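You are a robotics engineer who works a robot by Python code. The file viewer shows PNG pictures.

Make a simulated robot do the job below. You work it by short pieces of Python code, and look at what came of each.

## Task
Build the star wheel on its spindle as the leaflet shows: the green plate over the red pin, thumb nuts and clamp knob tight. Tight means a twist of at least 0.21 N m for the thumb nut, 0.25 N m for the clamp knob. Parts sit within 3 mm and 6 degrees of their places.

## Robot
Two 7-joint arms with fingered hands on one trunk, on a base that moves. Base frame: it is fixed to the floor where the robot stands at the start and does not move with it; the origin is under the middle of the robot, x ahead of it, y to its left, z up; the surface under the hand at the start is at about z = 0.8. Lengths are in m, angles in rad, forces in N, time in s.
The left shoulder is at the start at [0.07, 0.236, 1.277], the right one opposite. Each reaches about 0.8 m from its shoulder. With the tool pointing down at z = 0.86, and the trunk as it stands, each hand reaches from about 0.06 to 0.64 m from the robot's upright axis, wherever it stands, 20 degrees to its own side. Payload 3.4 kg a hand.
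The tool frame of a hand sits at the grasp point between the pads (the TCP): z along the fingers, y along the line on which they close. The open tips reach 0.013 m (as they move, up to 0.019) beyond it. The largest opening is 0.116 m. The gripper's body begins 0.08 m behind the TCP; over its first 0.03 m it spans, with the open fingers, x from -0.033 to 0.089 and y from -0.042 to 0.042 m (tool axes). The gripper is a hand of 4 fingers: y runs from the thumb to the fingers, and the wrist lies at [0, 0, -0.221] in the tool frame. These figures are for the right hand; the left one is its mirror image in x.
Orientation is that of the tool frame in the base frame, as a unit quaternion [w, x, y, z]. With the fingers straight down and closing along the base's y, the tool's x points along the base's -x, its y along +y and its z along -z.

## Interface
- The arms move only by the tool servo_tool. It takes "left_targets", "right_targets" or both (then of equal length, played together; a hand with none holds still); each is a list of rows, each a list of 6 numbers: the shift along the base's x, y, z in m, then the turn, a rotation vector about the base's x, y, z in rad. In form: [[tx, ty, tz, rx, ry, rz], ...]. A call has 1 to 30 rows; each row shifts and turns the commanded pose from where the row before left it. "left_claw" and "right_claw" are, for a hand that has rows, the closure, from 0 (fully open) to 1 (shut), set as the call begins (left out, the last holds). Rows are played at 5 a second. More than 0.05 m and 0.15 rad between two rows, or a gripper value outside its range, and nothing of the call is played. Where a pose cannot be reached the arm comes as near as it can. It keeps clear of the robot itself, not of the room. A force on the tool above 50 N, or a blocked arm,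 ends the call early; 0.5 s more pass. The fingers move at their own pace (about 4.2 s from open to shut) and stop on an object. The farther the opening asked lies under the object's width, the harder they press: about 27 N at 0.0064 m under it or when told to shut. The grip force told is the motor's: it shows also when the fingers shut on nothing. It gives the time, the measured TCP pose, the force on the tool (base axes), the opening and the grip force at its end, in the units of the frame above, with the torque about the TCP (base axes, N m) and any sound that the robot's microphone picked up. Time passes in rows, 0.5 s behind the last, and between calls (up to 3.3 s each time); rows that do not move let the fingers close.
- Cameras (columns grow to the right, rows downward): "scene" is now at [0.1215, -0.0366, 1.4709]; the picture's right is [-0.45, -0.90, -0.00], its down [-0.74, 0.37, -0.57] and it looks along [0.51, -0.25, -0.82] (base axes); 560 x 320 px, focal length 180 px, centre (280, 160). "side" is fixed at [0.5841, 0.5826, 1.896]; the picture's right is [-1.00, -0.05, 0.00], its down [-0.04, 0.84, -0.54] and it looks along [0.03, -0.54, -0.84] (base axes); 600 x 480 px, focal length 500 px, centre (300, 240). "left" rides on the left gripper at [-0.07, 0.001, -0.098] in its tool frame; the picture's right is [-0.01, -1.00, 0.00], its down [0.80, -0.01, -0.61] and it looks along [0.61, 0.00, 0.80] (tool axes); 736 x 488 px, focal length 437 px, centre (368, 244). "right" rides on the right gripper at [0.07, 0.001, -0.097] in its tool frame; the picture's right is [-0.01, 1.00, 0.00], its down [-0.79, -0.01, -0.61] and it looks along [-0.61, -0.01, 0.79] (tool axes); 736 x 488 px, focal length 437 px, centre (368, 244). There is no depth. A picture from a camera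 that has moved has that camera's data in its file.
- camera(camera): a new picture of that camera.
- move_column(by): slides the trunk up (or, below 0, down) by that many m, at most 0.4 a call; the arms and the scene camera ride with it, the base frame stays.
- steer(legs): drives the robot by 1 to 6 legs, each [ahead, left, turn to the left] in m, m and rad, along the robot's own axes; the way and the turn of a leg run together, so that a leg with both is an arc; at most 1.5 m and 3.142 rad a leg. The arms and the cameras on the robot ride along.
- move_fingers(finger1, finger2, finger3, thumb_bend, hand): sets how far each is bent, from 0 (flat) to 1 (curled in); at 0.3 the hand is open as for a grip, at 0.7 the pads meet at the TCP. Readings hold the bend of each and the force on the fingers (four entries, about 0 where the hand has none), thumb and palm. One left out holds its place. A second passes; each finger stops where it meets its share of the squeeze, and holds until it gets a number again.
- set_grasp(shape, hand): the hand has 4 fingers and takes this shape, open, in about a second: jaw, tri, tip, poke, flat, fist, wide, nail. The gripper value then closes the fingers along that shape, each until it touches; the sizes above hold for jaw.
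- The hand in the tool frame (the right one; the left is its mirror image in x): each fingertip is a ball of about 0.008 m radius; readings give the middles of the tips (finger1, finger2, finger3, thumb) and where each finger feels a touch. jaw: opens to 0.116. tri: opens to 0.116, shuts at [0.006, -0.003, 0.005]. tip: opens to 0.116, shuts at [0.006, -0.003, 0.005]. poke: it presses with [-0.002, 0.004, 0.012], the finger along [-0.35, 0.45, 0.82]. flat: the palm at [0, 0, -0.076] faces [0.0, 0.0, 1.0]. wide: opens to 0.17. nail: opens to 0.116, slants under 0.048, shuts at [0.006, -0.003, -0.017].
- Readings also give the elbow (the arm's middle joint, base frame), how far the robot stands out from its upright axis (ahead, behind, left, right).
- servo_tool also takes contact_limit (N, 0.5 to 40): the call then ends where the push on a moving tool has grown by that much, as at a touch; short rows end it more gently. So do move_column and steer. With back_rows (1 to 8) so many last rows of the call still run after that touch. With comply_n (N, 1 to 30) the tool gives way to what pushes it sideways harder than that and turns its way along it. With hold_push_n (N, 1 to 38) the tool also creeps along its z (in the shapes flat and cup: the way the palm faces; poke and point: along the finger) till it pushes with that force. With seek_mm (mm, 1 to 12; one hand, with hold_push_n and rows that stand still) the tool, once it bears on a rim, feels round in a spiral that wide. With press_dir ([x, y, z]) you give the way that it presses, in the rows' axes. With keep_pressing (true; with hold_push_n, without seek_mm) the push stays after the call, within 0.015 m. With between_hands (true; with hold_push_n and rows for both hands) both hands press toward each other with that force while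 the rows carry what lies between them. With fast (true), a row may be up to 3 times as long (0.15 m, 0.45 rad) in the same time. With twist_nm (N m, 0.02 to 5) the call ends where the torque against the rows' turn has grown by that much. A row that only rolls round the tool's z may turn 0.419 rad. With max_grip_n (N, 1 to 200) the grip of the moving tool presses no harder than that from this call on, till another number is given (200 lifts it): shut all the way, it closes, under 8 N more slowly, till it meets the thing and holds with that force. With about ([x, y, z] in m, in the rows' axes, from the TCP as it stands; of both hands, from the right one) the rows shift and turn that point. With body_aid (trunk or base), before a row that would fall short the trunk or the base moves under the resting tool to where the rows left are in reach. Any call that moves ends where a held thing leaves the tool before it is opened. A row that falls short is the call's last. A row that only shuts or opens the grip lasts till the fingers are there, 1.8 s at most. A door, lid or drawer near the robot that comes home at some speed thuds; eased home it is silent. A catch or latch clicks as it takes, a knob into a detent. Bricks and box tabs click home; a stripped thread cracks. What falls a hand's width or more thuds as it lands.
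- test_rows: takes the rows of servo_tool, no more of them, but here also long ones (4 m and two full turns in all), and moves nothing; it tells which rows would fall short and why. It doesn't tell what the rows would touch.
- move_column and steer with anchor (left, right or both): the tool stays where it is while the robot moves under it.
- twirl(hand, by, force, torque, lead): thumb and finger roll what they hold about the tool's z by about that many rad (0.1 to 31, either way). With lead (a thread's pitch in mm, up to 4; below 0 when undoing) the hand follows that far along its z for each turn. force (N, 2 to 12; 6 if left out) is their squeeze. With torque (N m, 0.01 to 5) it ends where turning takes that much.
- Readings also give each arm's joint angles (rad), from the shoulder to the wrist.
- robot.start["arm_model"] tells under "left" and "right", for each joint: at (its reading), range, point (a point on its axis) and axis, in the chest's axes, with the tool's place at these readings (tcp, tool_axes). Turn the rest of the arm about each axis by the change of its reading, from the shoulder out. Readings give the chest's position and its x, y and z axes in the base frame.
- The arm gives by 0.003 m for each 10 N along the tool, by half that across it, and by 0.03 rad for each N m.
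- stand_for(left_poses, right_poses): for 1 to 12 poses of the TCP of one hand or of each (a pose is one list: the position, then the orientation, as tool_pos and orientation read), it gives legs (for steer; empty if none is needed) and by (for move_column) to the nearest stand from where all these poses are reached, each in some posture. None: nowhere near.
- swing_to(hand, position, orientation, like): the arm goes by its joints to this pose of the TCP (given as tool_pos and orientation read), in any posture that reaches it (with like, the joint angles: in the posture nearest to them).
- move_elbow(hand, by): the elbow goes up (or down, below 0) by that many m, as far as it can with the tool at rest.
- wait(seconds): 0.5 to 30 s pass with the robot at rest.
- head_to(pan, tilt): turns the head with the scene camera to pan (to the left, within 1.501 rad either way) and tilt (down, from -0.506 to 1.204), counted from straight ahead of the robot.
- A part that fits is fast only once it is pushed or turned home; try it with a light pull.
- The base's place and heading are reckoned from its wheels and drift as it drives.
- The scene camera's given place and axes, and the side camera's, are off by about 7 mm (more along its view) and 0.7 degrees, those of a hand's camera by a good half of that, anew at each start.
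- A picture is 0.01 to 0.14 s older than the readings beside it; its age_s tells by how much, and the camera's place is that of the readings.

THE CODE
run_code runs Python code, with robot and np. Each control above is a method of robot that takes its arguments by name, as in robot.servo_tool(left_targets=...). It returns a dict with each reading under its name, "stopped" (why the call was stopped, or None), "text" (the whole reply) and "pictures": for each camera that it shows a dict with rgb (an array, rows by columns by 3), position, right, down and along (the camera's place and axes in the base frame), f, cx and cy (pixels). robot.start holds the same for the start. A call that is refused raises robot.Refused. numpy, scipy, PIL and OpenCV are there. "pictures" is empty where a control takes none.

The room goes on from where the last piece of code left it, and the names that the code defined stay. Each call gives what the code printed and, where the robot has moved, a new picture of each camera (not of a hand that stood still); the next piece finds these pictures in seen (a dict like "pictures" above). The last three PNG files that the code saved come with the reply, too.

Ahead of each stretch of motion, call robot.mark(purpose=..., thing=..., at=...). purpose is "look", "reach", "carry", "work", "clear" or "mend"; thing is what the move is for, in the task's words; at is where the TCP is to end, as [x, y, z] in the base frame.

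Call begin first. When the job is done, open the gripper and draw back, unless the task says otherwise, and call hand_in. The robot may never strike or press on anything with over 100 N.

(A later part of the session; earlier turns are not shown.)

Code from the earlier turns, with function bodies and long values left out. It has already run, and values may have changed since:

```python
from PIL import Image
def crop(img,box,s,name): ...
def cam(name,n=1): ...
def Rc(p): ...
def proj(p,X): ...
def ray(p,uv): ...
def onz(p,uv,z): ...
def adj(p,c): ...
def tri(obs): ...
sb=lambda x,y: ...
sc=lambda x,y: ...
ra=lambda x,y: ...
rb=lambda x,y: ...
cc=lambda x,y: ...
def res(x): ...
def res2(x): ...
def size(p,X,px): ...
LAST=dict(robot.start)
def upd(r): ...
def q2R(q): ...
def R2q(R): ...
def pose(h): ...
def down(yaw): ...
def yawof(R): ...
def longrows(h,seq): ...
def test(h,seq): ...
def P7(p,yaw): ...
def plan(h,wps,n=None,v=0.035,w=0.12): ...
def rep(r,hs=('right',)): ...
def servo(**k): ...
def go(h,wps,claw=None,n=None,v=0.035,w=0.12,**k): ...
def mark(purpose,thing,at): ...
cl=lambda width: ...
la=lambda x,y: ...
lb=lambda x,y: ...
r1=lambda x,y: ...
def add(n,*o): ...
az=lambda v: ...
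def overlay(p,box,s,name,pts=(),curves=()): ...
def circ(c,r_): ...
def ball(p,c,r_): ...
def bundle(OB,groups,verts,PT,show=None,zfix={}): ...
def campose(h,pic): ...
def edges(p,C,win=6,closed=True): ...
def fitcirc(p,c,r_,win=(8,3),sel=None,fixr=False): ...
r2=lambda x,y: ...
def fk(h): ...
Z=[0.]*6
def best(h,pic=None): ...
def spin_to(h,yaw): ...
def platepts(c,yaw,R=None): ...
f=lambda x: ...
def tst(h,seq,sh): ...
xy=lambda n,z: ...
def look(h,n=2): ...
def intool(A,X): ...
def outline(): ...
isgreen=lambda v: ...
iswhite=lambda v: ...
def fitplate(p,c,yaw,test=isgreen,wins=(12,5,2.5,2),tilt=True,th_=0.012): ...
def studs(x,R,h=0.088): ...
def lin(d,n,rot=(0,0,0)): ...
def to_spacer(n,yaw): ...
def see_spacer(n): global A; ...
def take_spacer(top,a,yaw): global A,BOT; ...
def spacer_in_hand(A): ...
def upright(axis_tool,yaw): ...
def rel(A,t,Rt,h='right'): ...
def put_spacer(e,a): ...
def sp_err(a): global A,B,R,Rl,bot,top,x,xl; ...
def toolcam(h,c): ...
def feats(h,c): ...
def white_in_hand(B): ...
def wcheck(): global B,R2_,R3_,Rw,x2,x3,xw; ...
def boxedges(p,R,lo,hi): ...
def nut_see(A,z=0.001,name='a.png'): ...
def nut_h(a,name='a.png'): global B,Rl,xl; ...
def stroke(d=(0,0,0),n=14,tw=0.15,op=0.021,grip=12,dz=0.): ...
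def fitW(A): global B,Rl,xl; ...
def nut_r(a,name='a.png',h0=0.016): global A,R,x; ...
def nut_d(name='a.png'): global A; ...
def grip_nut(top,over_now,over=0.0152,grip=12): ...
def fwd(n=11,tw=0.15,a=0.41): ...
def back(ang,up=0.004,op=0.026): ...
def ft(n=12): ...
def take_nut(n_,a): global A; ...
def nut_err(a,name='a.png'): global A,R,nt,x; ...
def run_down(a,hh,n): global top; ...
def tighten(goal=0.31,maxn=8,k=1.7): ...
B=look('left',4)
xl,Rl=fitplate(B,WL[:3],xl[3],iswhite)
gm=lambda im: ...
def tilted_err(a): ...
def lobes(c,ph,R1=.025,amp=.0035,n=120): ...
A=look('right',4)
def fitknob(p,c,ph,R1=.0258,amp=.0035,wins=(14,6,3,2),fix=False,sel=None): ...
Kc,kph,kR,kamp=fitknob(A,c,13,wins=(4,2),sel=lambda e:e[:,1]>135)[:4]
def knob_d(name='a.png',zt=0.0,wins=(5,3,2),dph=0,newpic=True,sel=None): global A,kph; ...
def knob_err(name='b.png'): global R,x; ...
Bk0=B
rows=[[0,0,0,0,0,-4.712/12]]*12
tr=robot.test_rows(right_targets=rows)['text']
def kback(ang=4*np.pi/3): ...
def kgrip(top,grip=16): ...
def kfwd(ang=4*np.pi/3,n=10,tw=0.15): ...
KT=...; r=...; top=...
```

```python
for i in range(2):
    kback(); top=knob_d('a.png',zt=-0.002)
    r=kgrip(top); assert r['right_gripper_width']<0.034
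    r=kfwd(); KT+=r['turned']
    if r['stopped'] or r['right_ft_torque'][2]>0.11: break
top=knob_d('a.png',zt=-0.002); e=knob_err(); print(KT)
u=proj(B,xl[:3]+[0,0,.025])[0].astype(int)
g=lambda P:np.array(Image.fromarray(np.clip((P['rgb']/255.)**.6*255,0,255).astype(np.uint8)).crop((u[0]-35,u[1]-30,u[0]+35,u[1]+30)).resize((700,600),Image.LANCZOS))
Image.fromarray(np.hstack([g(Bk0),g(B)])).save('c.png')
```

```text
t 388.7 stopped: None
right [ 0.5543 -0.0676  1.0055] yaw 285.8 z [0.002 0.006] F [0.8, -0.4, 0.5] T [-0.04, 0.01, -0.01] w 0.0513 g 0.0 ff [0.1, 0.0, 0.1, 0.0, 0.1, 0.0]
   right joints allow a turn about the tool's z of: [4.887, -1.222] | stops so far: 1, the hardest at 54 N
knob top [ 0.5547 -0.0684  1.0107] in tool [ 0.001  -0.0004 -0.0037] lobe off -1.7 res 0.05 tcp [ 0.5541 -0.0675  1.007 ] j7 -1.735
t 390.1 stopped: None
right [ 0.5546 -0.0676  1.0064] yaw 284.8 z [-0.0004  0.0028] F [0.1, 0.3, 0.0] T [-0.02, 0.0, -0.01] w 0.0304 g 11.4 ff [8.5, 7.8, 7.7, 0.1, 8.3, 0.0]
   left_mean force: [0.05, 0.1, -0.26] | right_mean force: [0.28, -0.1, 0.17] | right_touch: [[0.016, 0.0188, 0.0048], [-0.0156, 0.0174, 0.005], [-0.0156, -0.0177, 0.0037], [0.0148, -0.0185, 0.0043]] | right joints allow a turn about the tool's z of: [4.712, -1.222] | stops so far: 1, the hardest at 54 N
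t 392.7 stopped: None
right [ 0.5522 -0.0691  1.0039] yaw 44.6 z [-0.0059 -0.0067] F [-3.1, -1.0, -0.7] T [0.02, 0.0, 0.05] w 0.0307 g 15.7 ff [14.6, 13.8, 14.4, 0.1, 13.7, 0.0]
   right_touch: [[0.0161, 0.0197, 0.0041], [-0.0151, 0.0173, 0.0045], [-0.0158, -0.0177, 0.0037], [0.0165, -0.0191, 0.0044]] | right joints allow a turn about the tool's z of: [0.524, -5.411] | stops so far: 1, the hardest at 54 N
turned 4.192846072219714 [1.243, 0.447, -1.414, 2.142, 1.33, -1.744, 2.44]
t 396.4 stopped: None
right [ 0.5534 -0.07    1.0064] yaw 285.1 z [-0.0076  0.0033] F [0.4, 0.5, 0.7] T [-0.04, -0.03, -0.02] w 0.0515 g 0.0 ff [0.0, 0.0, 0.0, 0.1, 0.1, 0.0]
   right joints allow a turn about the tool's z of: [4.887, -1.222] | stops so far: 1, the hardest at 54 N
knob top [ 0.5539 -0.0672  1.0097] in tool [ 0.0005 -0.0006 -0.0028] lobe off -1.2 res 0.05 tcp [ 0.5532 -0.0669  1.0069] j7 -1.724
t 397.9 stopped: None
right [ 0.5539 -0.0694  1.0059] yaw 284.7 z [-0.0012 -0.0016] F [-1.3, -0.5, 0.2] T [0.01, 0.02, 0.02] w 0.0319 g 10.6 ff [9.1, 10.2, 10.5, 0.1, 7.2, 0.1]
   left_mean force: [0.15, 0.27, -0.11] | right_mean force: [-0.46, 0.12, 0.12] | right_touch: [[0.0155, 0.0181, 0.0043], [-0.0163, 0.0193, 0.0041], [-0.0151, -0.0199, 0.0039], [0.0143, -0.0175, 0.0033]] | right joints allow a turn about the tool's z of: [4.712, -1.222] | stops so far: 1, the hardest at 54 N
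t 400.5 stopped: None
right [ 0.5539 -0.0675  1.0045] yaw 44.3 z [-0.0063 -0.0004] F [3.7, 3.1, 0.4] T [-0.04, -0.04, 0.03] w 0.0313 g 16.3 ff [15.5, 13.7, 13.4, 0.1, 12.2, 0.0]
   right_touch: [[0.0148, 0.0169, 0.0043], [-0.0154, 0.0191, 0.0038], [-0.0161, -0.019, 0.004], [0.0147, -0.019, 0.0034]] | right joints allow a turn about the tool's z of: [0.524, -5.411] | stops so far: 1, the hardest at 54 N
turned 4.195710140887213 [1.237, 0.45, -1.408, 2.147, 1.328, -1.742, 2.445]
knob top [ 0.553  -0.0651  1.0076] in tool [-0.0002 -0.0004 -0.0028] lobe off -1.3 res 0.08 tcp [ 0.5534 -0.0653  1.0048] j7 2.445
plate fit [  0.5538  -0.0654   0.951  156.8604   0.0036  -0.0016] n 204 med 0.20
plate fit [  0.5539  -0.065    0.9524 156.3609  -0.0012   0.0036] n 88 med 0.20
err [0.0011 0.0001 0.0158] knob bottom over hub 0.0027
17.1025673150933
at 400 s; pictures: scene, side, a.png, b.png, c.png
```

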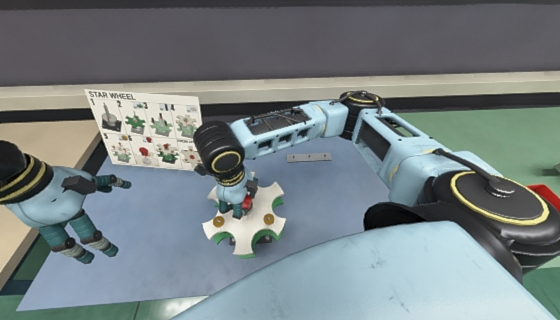

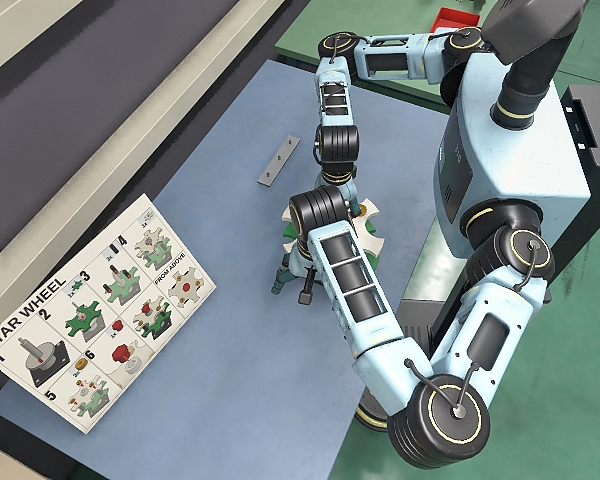

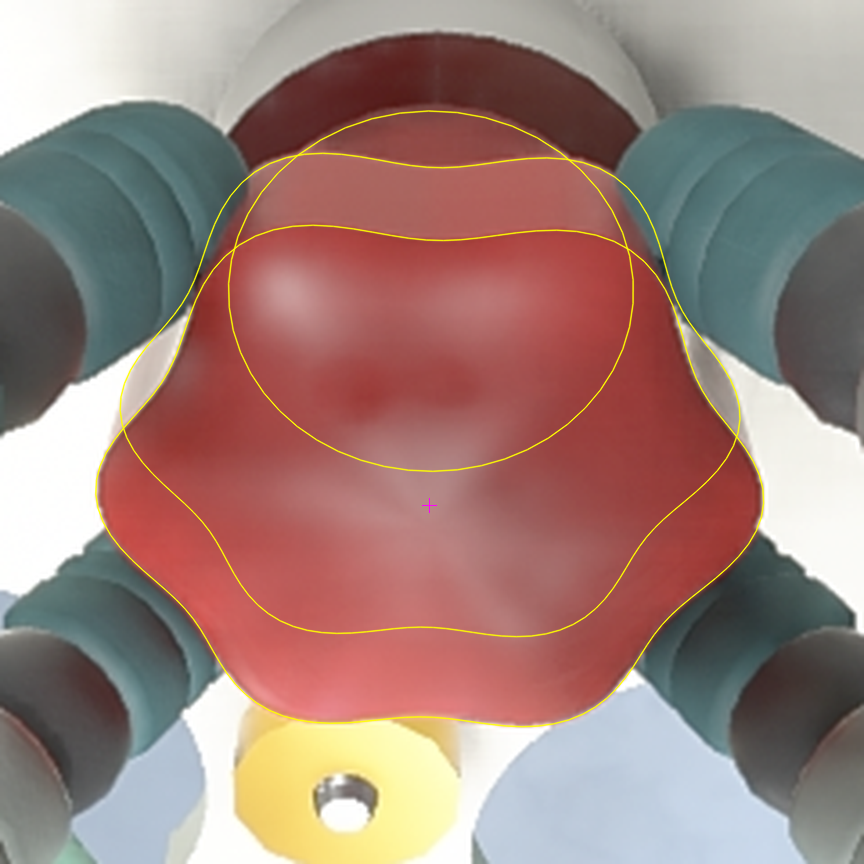

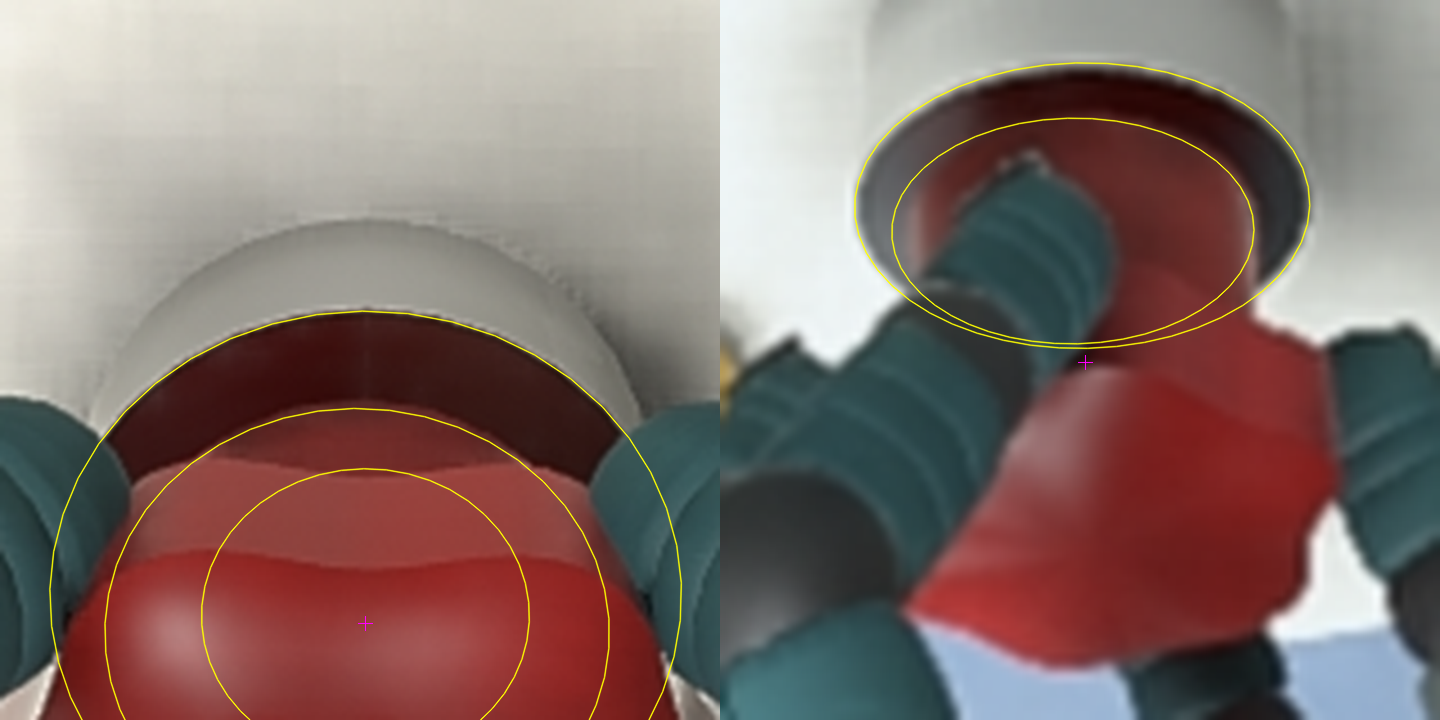

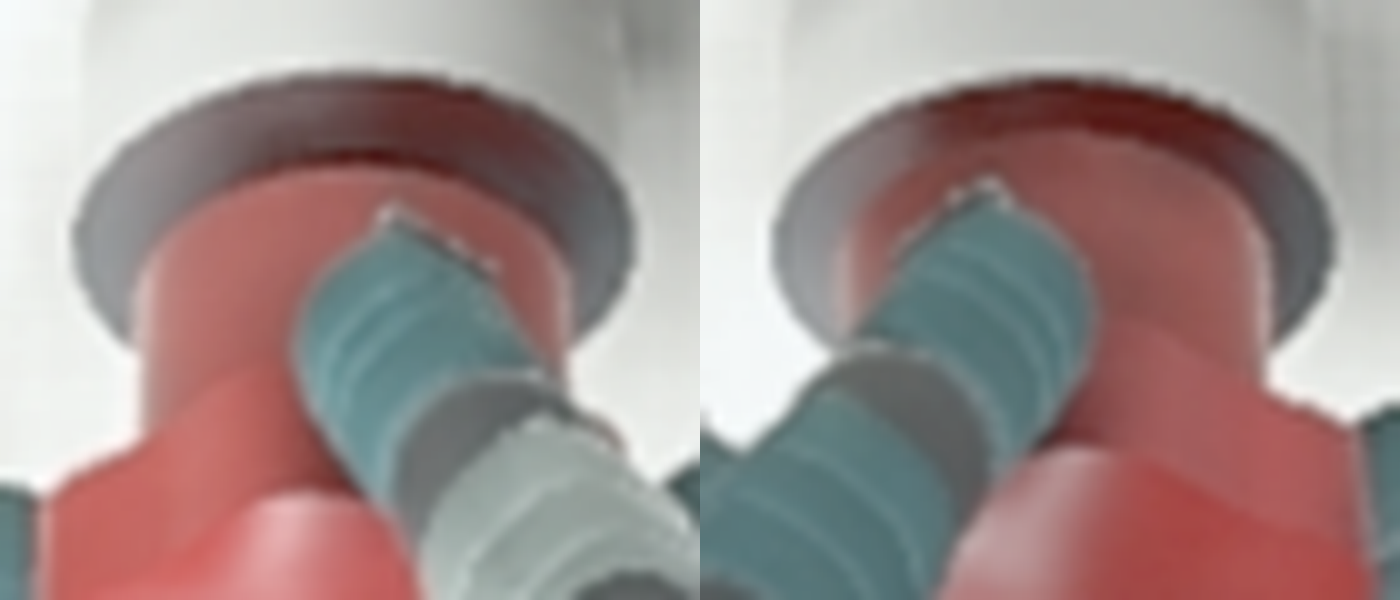

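```python
kback(); top=knob_d('a.png',zt=-0.002)
r=kgrip(top); assert r['right_gripper_width']<0.034
y0=yawof(pose('right')[1]); an=[0.35]*4+[0.2]*14
r=servo(right_targets=[[0,0,-0.0015*a/2/np.pi,0,0,-a] for a in an],twist_nm=0.15)
tn=np.radians((y0-yawof(pose('right')[1])+10)%360-10); KT+=tn; print(tn,KT,LAST['right_joint angles'])
top=knob_d('a.png',zt=-0.002); e=knob_err()
Image.fromarray(np.hstack([g(Bk0),g(B)])).save('c.png')
```

```text
t 404.7 stopped: None
right [ 0.5535 -0.0682  1.0061] yaw 284.5 z [0.0001 0.01  ] F [0.1, -0.2, -0.3] T [-0.03, -0.01, 0.02] w 0.051 g 0.0 ff [0.0, 0.0, 0.1, 0.0, 0.0, 0.1]
   right joints allow a turn about the tool's z of: [4.712, -1.222] | stops so far: 1, the hardest at 54 N
knob top [ 0.554  -0.068   1.0085] in tool [ 0.0006 -0.0011 -0.0018] lobe off -1.5 res 0.04 tcp [ 0.5528 -0.0677  1.0067] j7 -1.712
t 406.3 stopped: None
right [ 0.5535 -0.0677  1.0043] yaw 284.0 z [0.0037 0.0047] F [0.8, 1.1, -0.4] T [0.06, 0.05, 0.02] w 0.0302 g 14.2 ff [9.9, 10.1, 9.3, 0.1, 10.5, 0.1]
   left_mean force: [0.1, 0.03, -0.03] | right_mean force: [0.2, 0.15, 0.22] | right_touch: [[0.0152, 0.0192, 0.0039], [-0.0164, 0.018, 0.0053], [-0.0149, -0.0172, 0.0044], [0.0153, -0.0177, 0.0044]] | right joints allow a turn about the tool's z of: [4.712, -1.222] | stops so far: 1, the hardest at 54 N
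t 410.7 stopped: None
right [ 0.5537 -0.0687  1.0031] yaw 42.8 z [-0.0023 -0.0052] F [-2.9, 1.2, -0.2] T [0.05, 0.04, 0.04] w 0.0303 g 15.6 ff [13.3, 15.3, 15.5, 0.0, 16.1, 0.1]
   right_touch: [[0.0151, 0.0191, 0.0032], [-0.0155, 0.0172, 0.0041], [-0.0146, -0.0165, 0.0045], [0.0158, -0.0179, 0.0047]] | right joints allow a turn about the tool's z of: [0.524, -5.411] | stops so far: 1, the hardest at 54 N
4.208931925581673 21.311499240674973 [1.227, 0.445, -1.403, 2.143, 1.319, -1.752, 2.47]
knob top [ 0.5525 -0.0653  1.0068] in tool [ 0.001   0.0001 -0.003 ] lobe off -1.3 res 0.09 tcp [ 0.5517 -0.0659  1.0038] j7 2.47
plate fit [  0.5558  -0.0646   0.9517 156.8766   0.0026  -0.0024] n 206 med 0.21
plate fit [  0.5535  -0.0654   0.9526 156.4136   0.0022   0.0054] n 86 med 0.22
err [0.0011 0.0001 0.0168] knob bottom over hub 0.0017
at 411 s; pictures: scene, side, a.png, b.png, c.png
```

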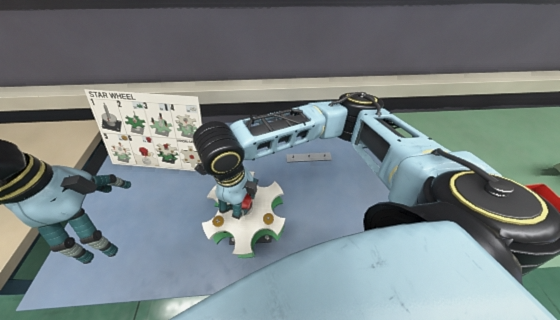

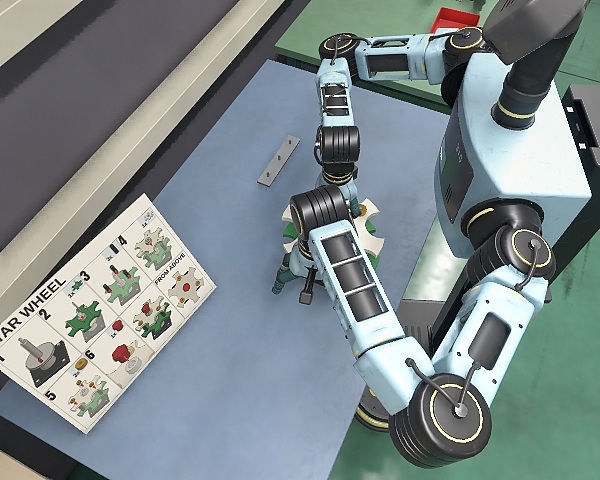

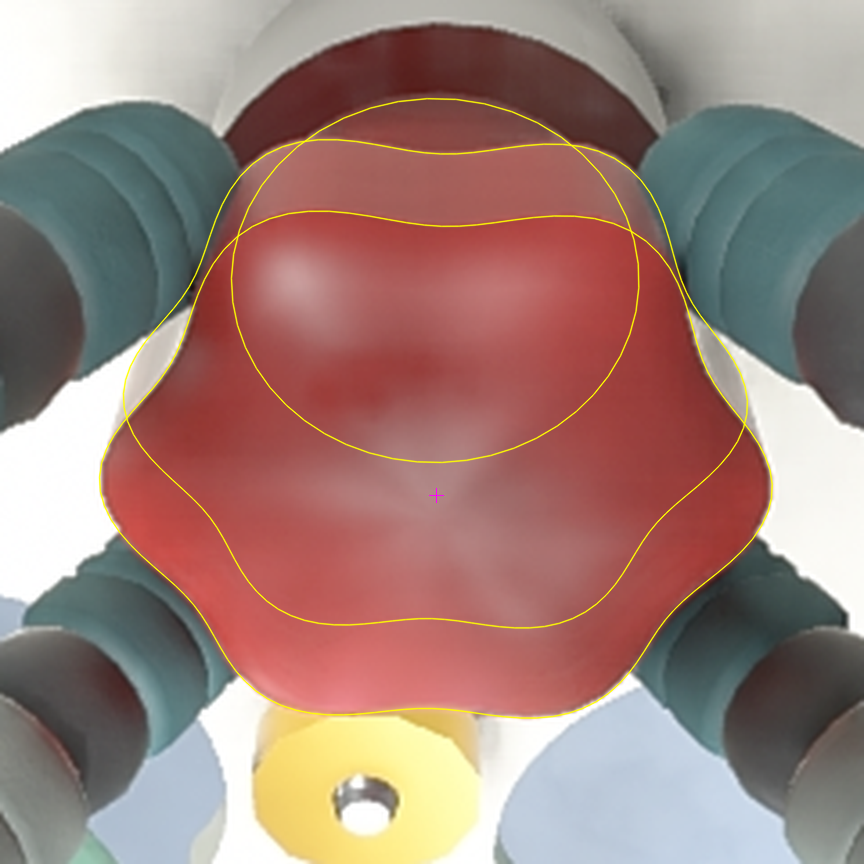

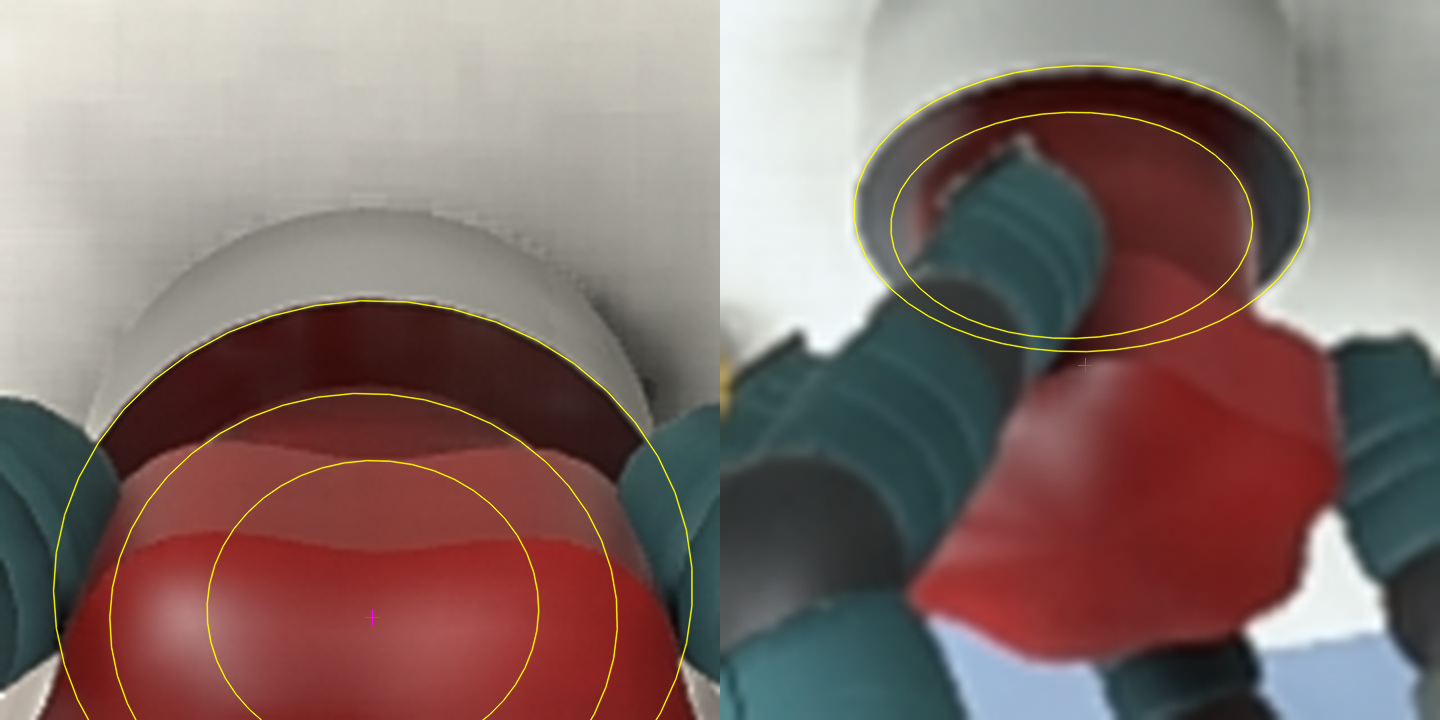

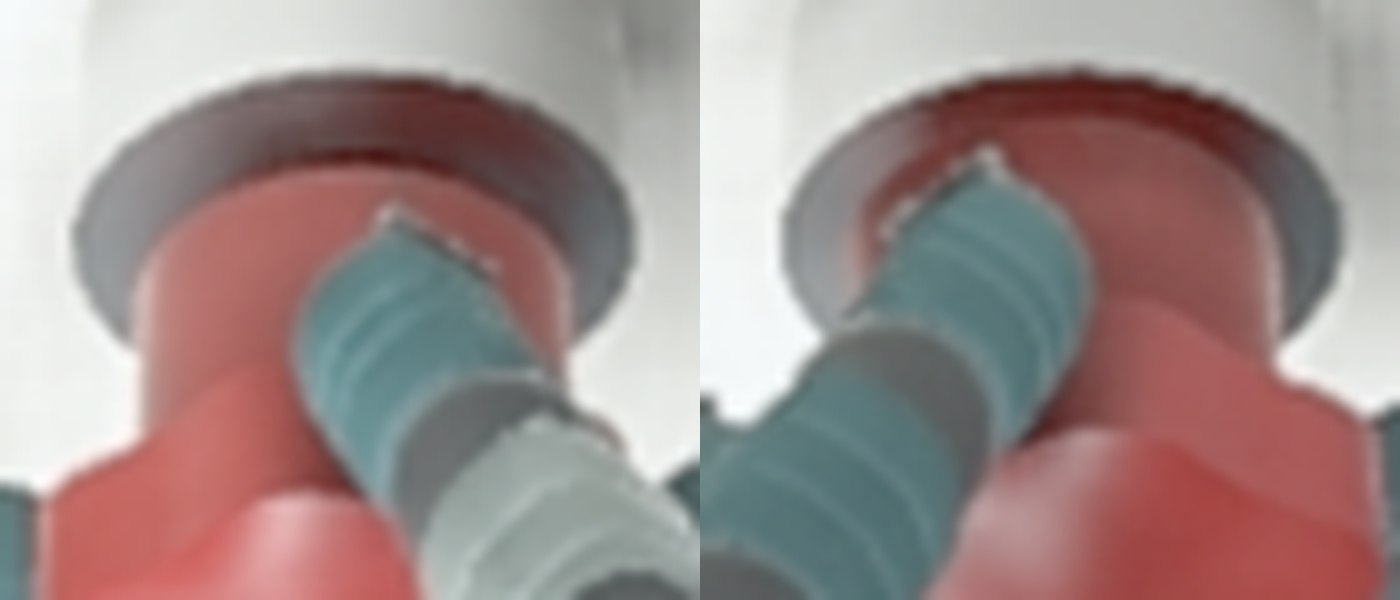

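```python
kback(); top=knob_d('a.png',zt=-0.002)
r=kgrip(top); assert r['right_gripper_width']<0.034
y0=yawof(pose('right')[1]); an=[0.175]*24
r=servo(right_targets=[[0,0,-0.0015*a/2/np.pi,0,0,-a] for a in an],twist_nm=0.15)
tn=np.radians((y0-yawof(pose('right')[1])+10)%360-10); KT+=tn; print(tn,KT,LAST['right_joint angles'])
top=knob_d('a.png',zt=-0.002); e=knob_err()
Image.fromarray(np.hstack([g(Bk0),g(B)])).save('c.png')
```

```text
t 414.5 stopped: None
right [ 0.554  -0.0686  1.0036] yaw 283.4 z [-0.0044  0.0009] F [-0.4, -0.6, -0.2] T [0.01, -0.01, 0.0] w 0.052 g 0.0 ff [0.0, 0.0, 0.1, 0.1, 0.1, 0.1]
   right joints allow a turn about the tool's z of: [4.712, -1.222] | stops so far: 1, the hardest at 54 N
knob top [ 0.5537 -0.0674  1.0073] in tool [ 0.0008 -0.0003 -0.0022] lobe off -1.6 res 0.05 tcp [ 0.5532 -0.0667  1.005 ] j7 -1.693
t 417.0 stopped: None
right [ 0.5535 -0.0673  1.003 ] yaw 282.3 z [-0.0022  0.0069] F [-2.0, 1.3, 0.0] T [0.01, 0.04, -0.01] w 0.0305 g 14.6 ff [11.7, 12.5, 11.9, 0.1, 10.3, 0.0]
   left_mean force: [-0.03, 0.01, 0.1] | right_mean force: [-0.45, 0.44, 0.09] | right_touch: [[0.0161, 0.0176, 0.0036], [-0.0156, 0.0193, 0.0053], [-0.0158, -0.0181, 0.0043], [0.0158, -0.0175, 0.0039]] | right joints allow a turn about the tool's z of: [4.712, -1.222] | stops so far: 1, the hardest at 54 N
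t 422.5 stopped: None
right [ 0.5546 -0.0694  1.0026] yaw 41.6 z [-0.0093 -0.0035] F [0.8, 0.9, 1.0] T [-0.01, -0.04, 0.07] w 0.0302 g 16.1 ff [15.1, 13.7, 15.3, 0.0, 13.1, 0.0]
   right_touch: [[0.0157, 0.0183, 0.0029], [-0.0152, 0.0184, 0.0038], [-0.016, -0.0182, 0.0045], [0.0157, -0.0165, 0.0034]] | right joints allow a turn about the tool's z of: [0.524, -5.411] | stops so far: 1, the hardest at 54 N
4.2020165939980725 25.513515834673044 [1.232, 0.447, -1.408, 2.143, 1.326, -1.745, 2.492]
knob top [ 0.5524 -0.0668  1.0067] in tool [ 0.0005 -0.0002 -0.0027] lobe off -0.6 res 0.07 tcp [ 0.5522 -0.0673  1.0041] j7 2.492
plate fit [  0.5543  -0.0654   0.9516 156.9028   0.0024  -0.0018] n 206 med 0.21
plate fit [  0.5535  -0.067    0.9535 156.545    0.0024   0.0046] n 92 med 0.19
err [0.0013 0.     0.0178] knob bottom over hub 0.0007
at 423 s; pictures: scene, side, a.png, b.png, c.png
```

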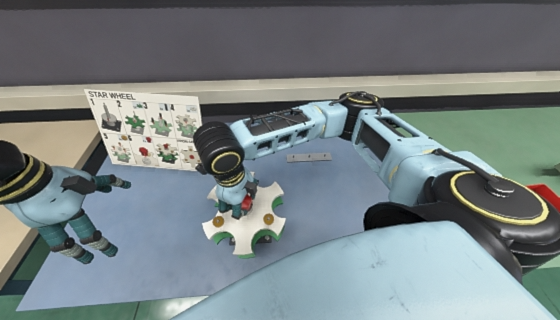

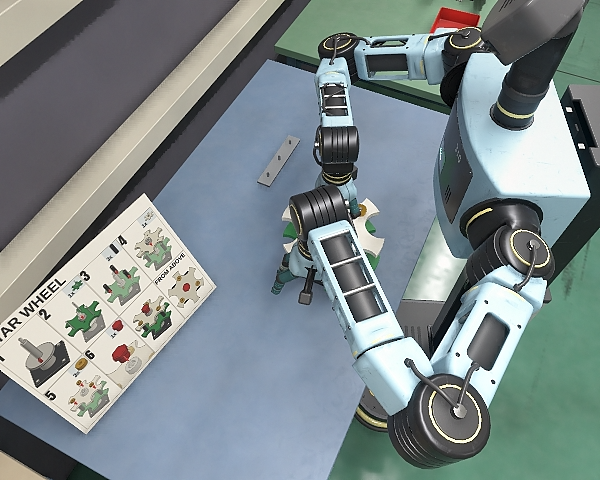

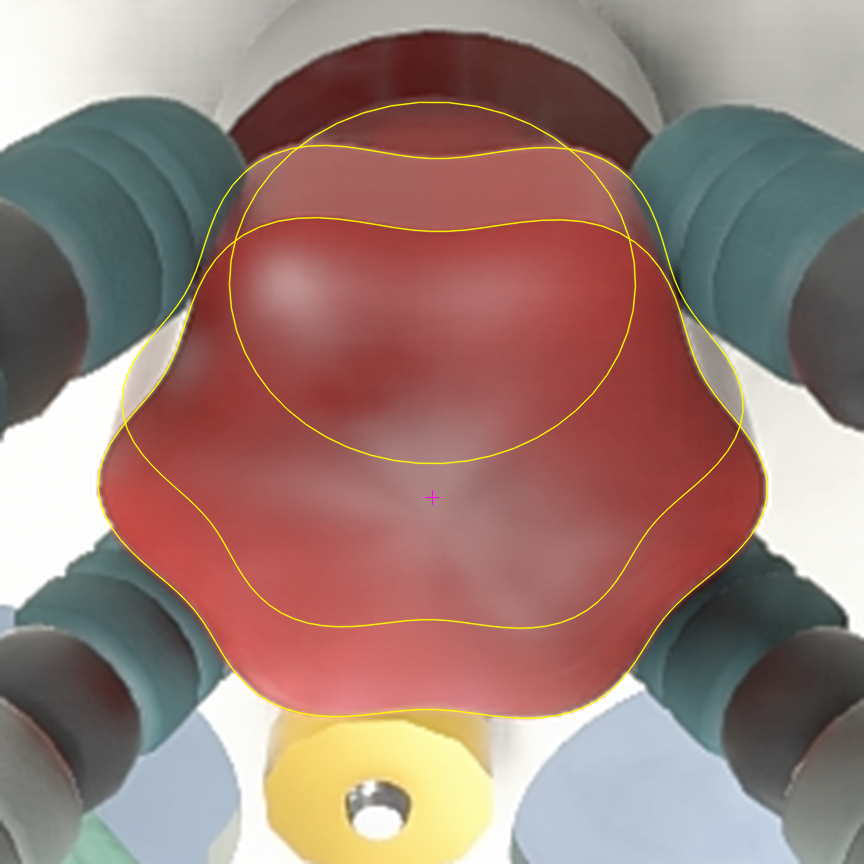

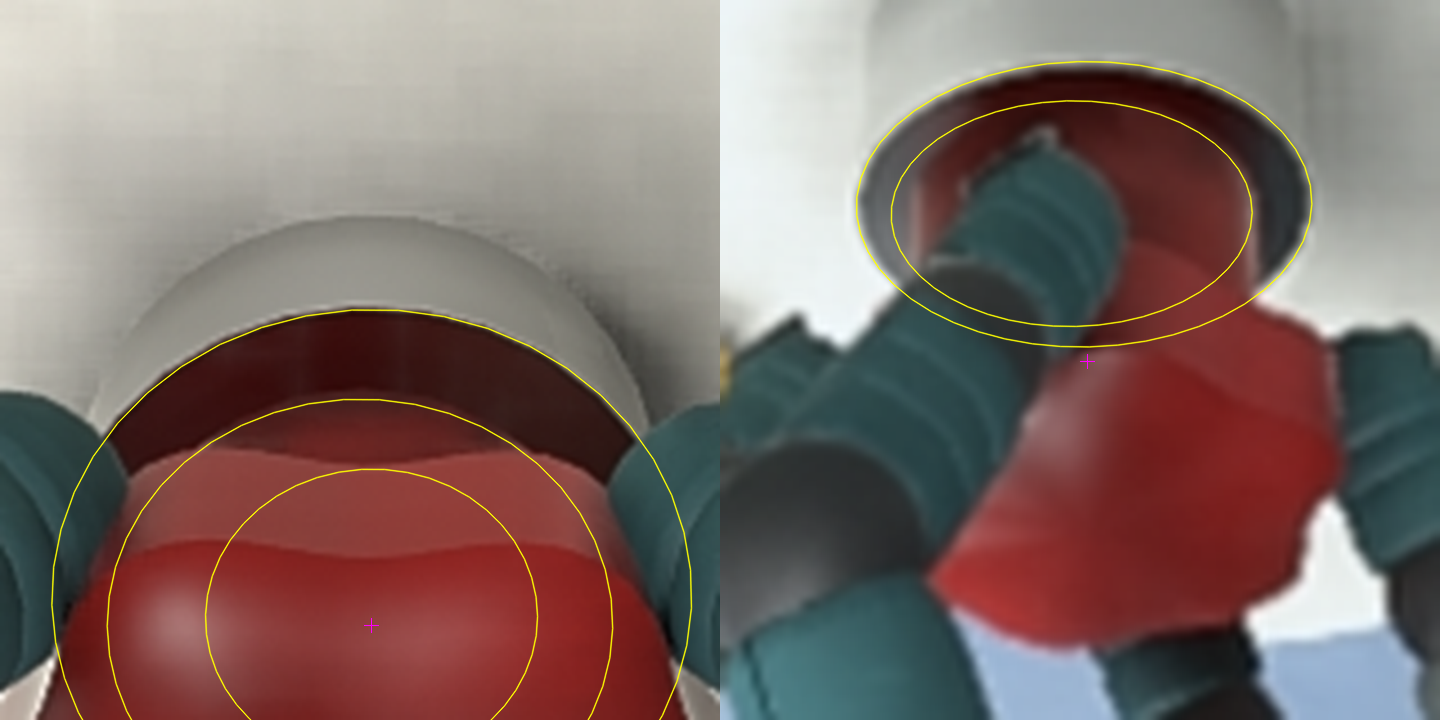

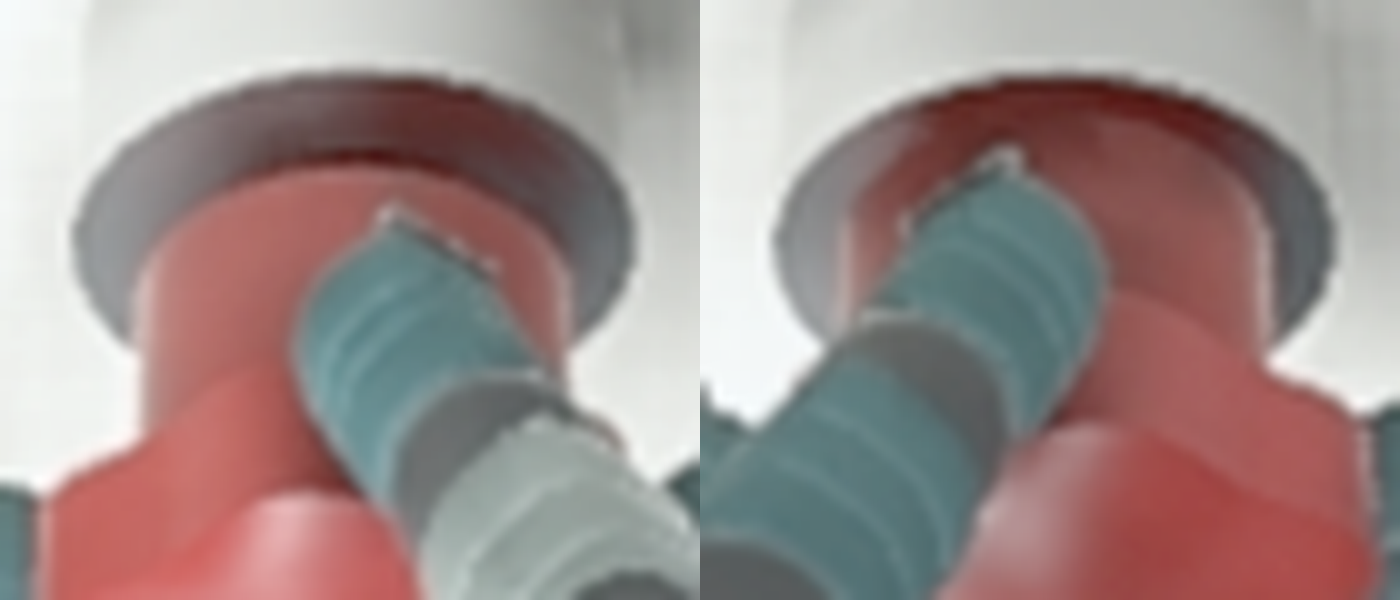

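```python
kback(np.pi); top=knob_d('a.png',zt=-0.002)
r=kgrip(top,grip=20); assert r['right_gripper_width']<0.034
y0=yawof(pose('right')[1]); an=[0.11]*30
r=servo(right_targets=[[0,0,0,0,0,-a] for a in an],twist_nm=0.2)
tn=np.radians((y0-yawof(pose('right')[1])+10)%360-10); KT+=tn; print(tn,KT,LAST['right_joint angles'])
top=knob_d('a.png',zt=-0.002); e=knob_err()
```

```text
t 427.0 stopped: None
right [ 0.554  -0.0685  1.0057] yaw 221.6 z [0.0012 0.0026] F [-0.4, -0.5, 0.1] T [0.02, -0.01, 0.01] w 0.051 g 0.0 ff [0.0, 0.0, 0.0, 0.0, 0.0, 0.1]
   right joints allow a turn about the tool's z of: [3.665, -2.269] | stops so far: 1, the hardest at 54 N
knob top [ 0.5532 -0.0687  1.0065] in tool [ 0.0006  0.0005 -0.0005] lobe off -0.7 res 0.04 tcp [ 0.554  -0.0687  1.006 ] j7 -0.62
t 429.2 stopped: None
right [ 0.5529 -0.068   1.0012] yaw 221.6 z [0.0004 0.0044] F [2.1, -0.1, 0.5] T [0.05, -0.01, -0.01] w 0.0302 g 14.7 ff [12.5, 11.4, 12.8, 0.0, 12.5, 0.0]
   left_mean force: [-0.26, -0.08, 0.06] | right_mean force: [0.83, -0.72, 0.14] | right_touch: [[0.0158, 0.0179, 0.004], [-0.015, 0.0184, 0.0042], [-0.0156, -0.0173, 0.0043], [0.0166, -0.0174, 0.0042]] | right joints allow a turn about the tool's z of: [3.665, -2.269] | stops so far: 1, the hardest at 54 N
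t 431.1 stopped: stopped in row 7 (right hand): the torque grew by the amount asked; the commanded pose is now the measured one
right [ 0.5528 -0.0677  1.0009] yaw 190.8 z [0.0038 0.0024] F [1.4, -0.5, 1.2] T [0.03, -0.06, -0.4] w 0.0299 g 19.8 ff [18.6, 21.8, 17.9, 0.1, 21.4, 0.0]
   right_touch: [[0.0147, 0.018, 0.0041], [-0.015, 0.0184, 0.0043], [-0.0148, -0.0187, 0.0039], [0.0155, -0.0178, 0.0038]] | right joints allow a turn about the tool's z of: [3.142, -2.793] | stops so far: 1, the hardest at 54 N | stopped in row 7 (right hand): the torque grew by the amount asked; the commanded pose is now the measured one
0.5375340278798012 26.051049862552844 [1.382, 0.463, -1.543, 2.15, 1.393, -1.614, -0.08]
knob top [ 0.552  -0.0686  1.0062] in tool [ 0.0006 -0.0004 -0.0035] lobe off -2.3 res 0.06 tcp [ 0.5525 -0.0682  1.0027] j7 -0.08
plate fit [  0.5546  -0.0642   0.9518 156.978    0.0035  -0.0014] n 218 med 0.20
plate fit [  0.5512  -0.0694   0.9529 157.0537  -0.0018  -0.0038] n 126 med 0.20
err [-0.0009 -0.0007  0.0177] knob bottom over hub 0.0008
at 431 s; pictures: scene, right, side, a.png, b.png
```

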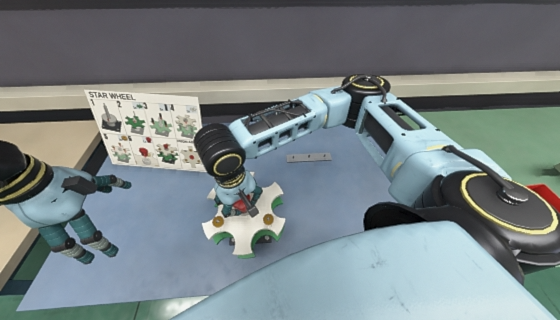

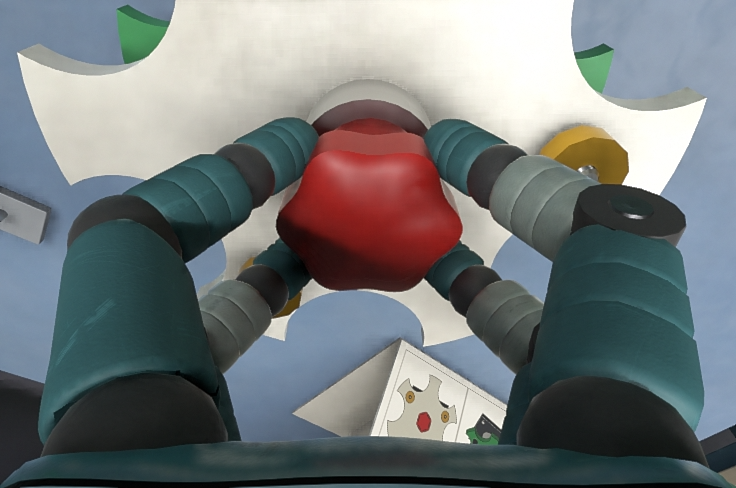

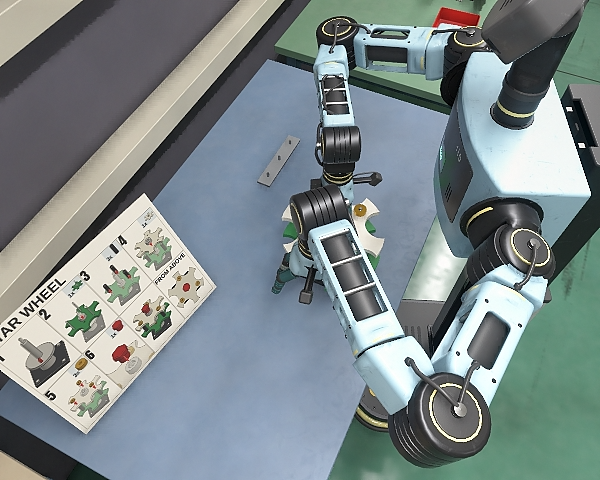

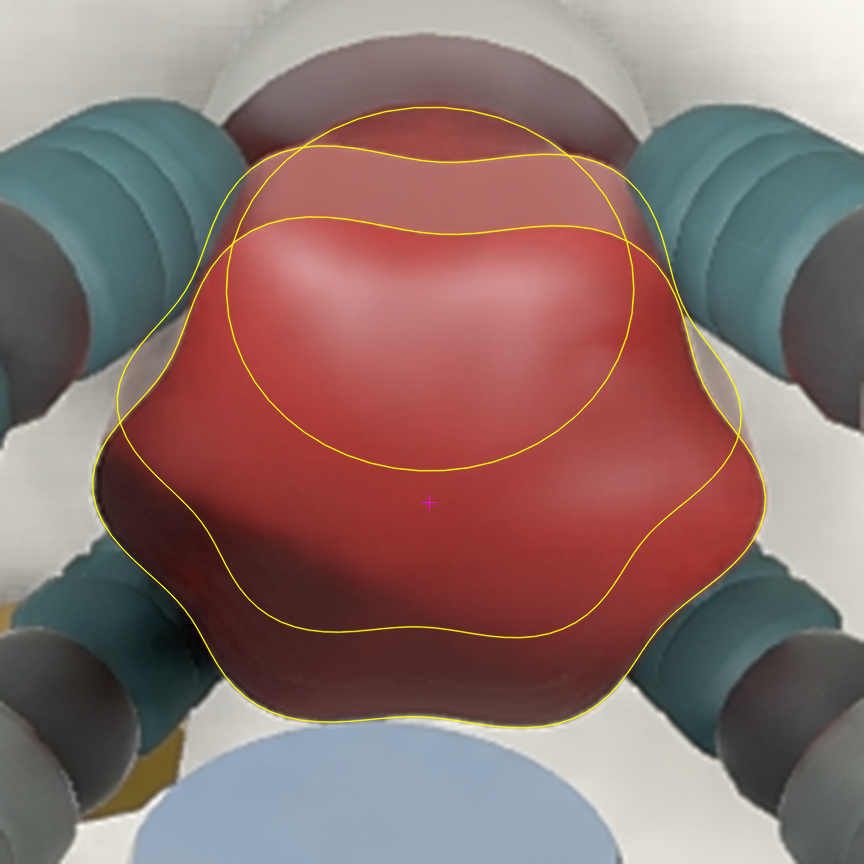

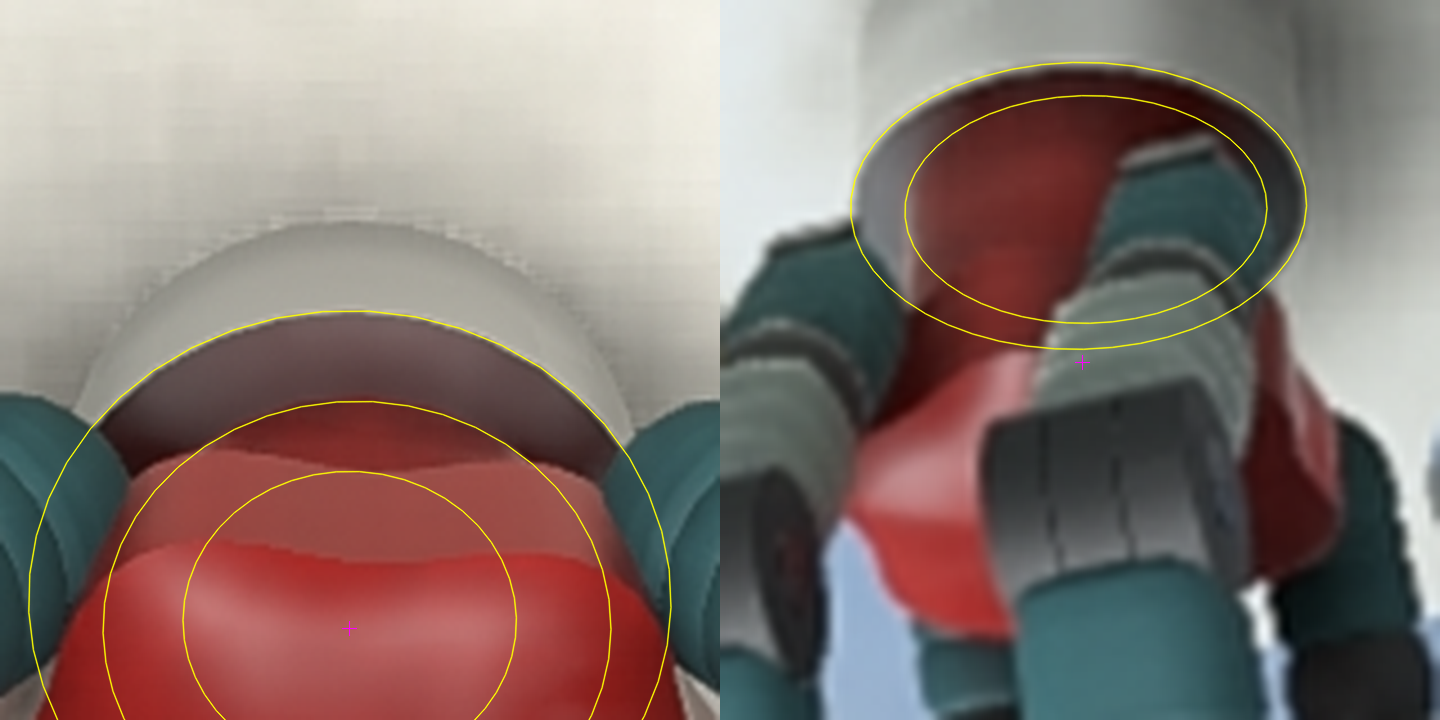

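```python
T=LAST['right_ft_torque'][2]
for i in range(4):
    a=float(np.clip((0.42-T)/11,0.015,0.07))
    r=servo(right_targets=[[0,0,0,0,0,-a/2]]*2); T=r['right_ft_torque'][2]
    if T>=0.34 or r['stopped']: break
k_before=kph; top=knob_d('a.png',zt=-0.002); print(k_before%60,kph%60); e=knob_err()
```

```text
t 432.1 stopped: None
right [ 0.5527 -0.0677  1.001 ] yaw 187.7 z [0.0039 0.0023] F [2.6, -1.4, -0.3] T [0.03, -0.06, 0.14] w 0.0298 g 19.8 ff [19.0, 18.3, 20.1, 0.1, 18.6, 0.0]
   right_touch: [[0.0156, 0.0175, 0.0039], [-0.0162, 0.0176, 0.0042], [-0.0163, -0.0175, 0.0043], [0.0156, -0.0181, 0.0039]] | right joints allow a turn about the tool's z of: [3.142, -2.967] | stops so far: 1, the hardest at 54 N
t 433.2 stopped: None
right [ 0.5528 -0.0677  1.001 ] yaw 186.7 z [0.0019 0.0021] F [1.3, -1.1, 0.0] T [0.01, -0.02, 0.35] w 0.0298 g 20.1 ff [21.0, 18.0, 21.2, 0.1, 18.5, 0.1]
   right_touch: [[0.0163, 0.0171, 0.004], [-0.0164, 0.0188, 0.0038], [-0.0162, -0.0177, 0.0043], [0.0166, -0.0184, 0.004]] | right joints allow a turn about the tool's z of: [3.142, -2.967] | stops so far: 1, the hardest at 54 N
knob top [ 0.5514 -0.0699  1.0065] in tool [ 0.0006 -0.0004 -0.0035] lobe off 0.8 res 0.05 tcp [ 0.5519 -0.0694  1.003 ] j7 -0.009
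38.4987798397849 37.431285431052956
plate fit [  0.5546  -0.0645   0.9518 156.9387   0.0032  -0.0016] n 219 med 0.21
plate fit [  0.5505  -0.0704   0.9531 156.7063   0.0018  -0.0056] n 135 med 0.23
err [-0.0009 -0.0006  0.0176] knob bottom over hub 0.0009
at 433 s; pictures: scene, right, side, a.png, b.png
```

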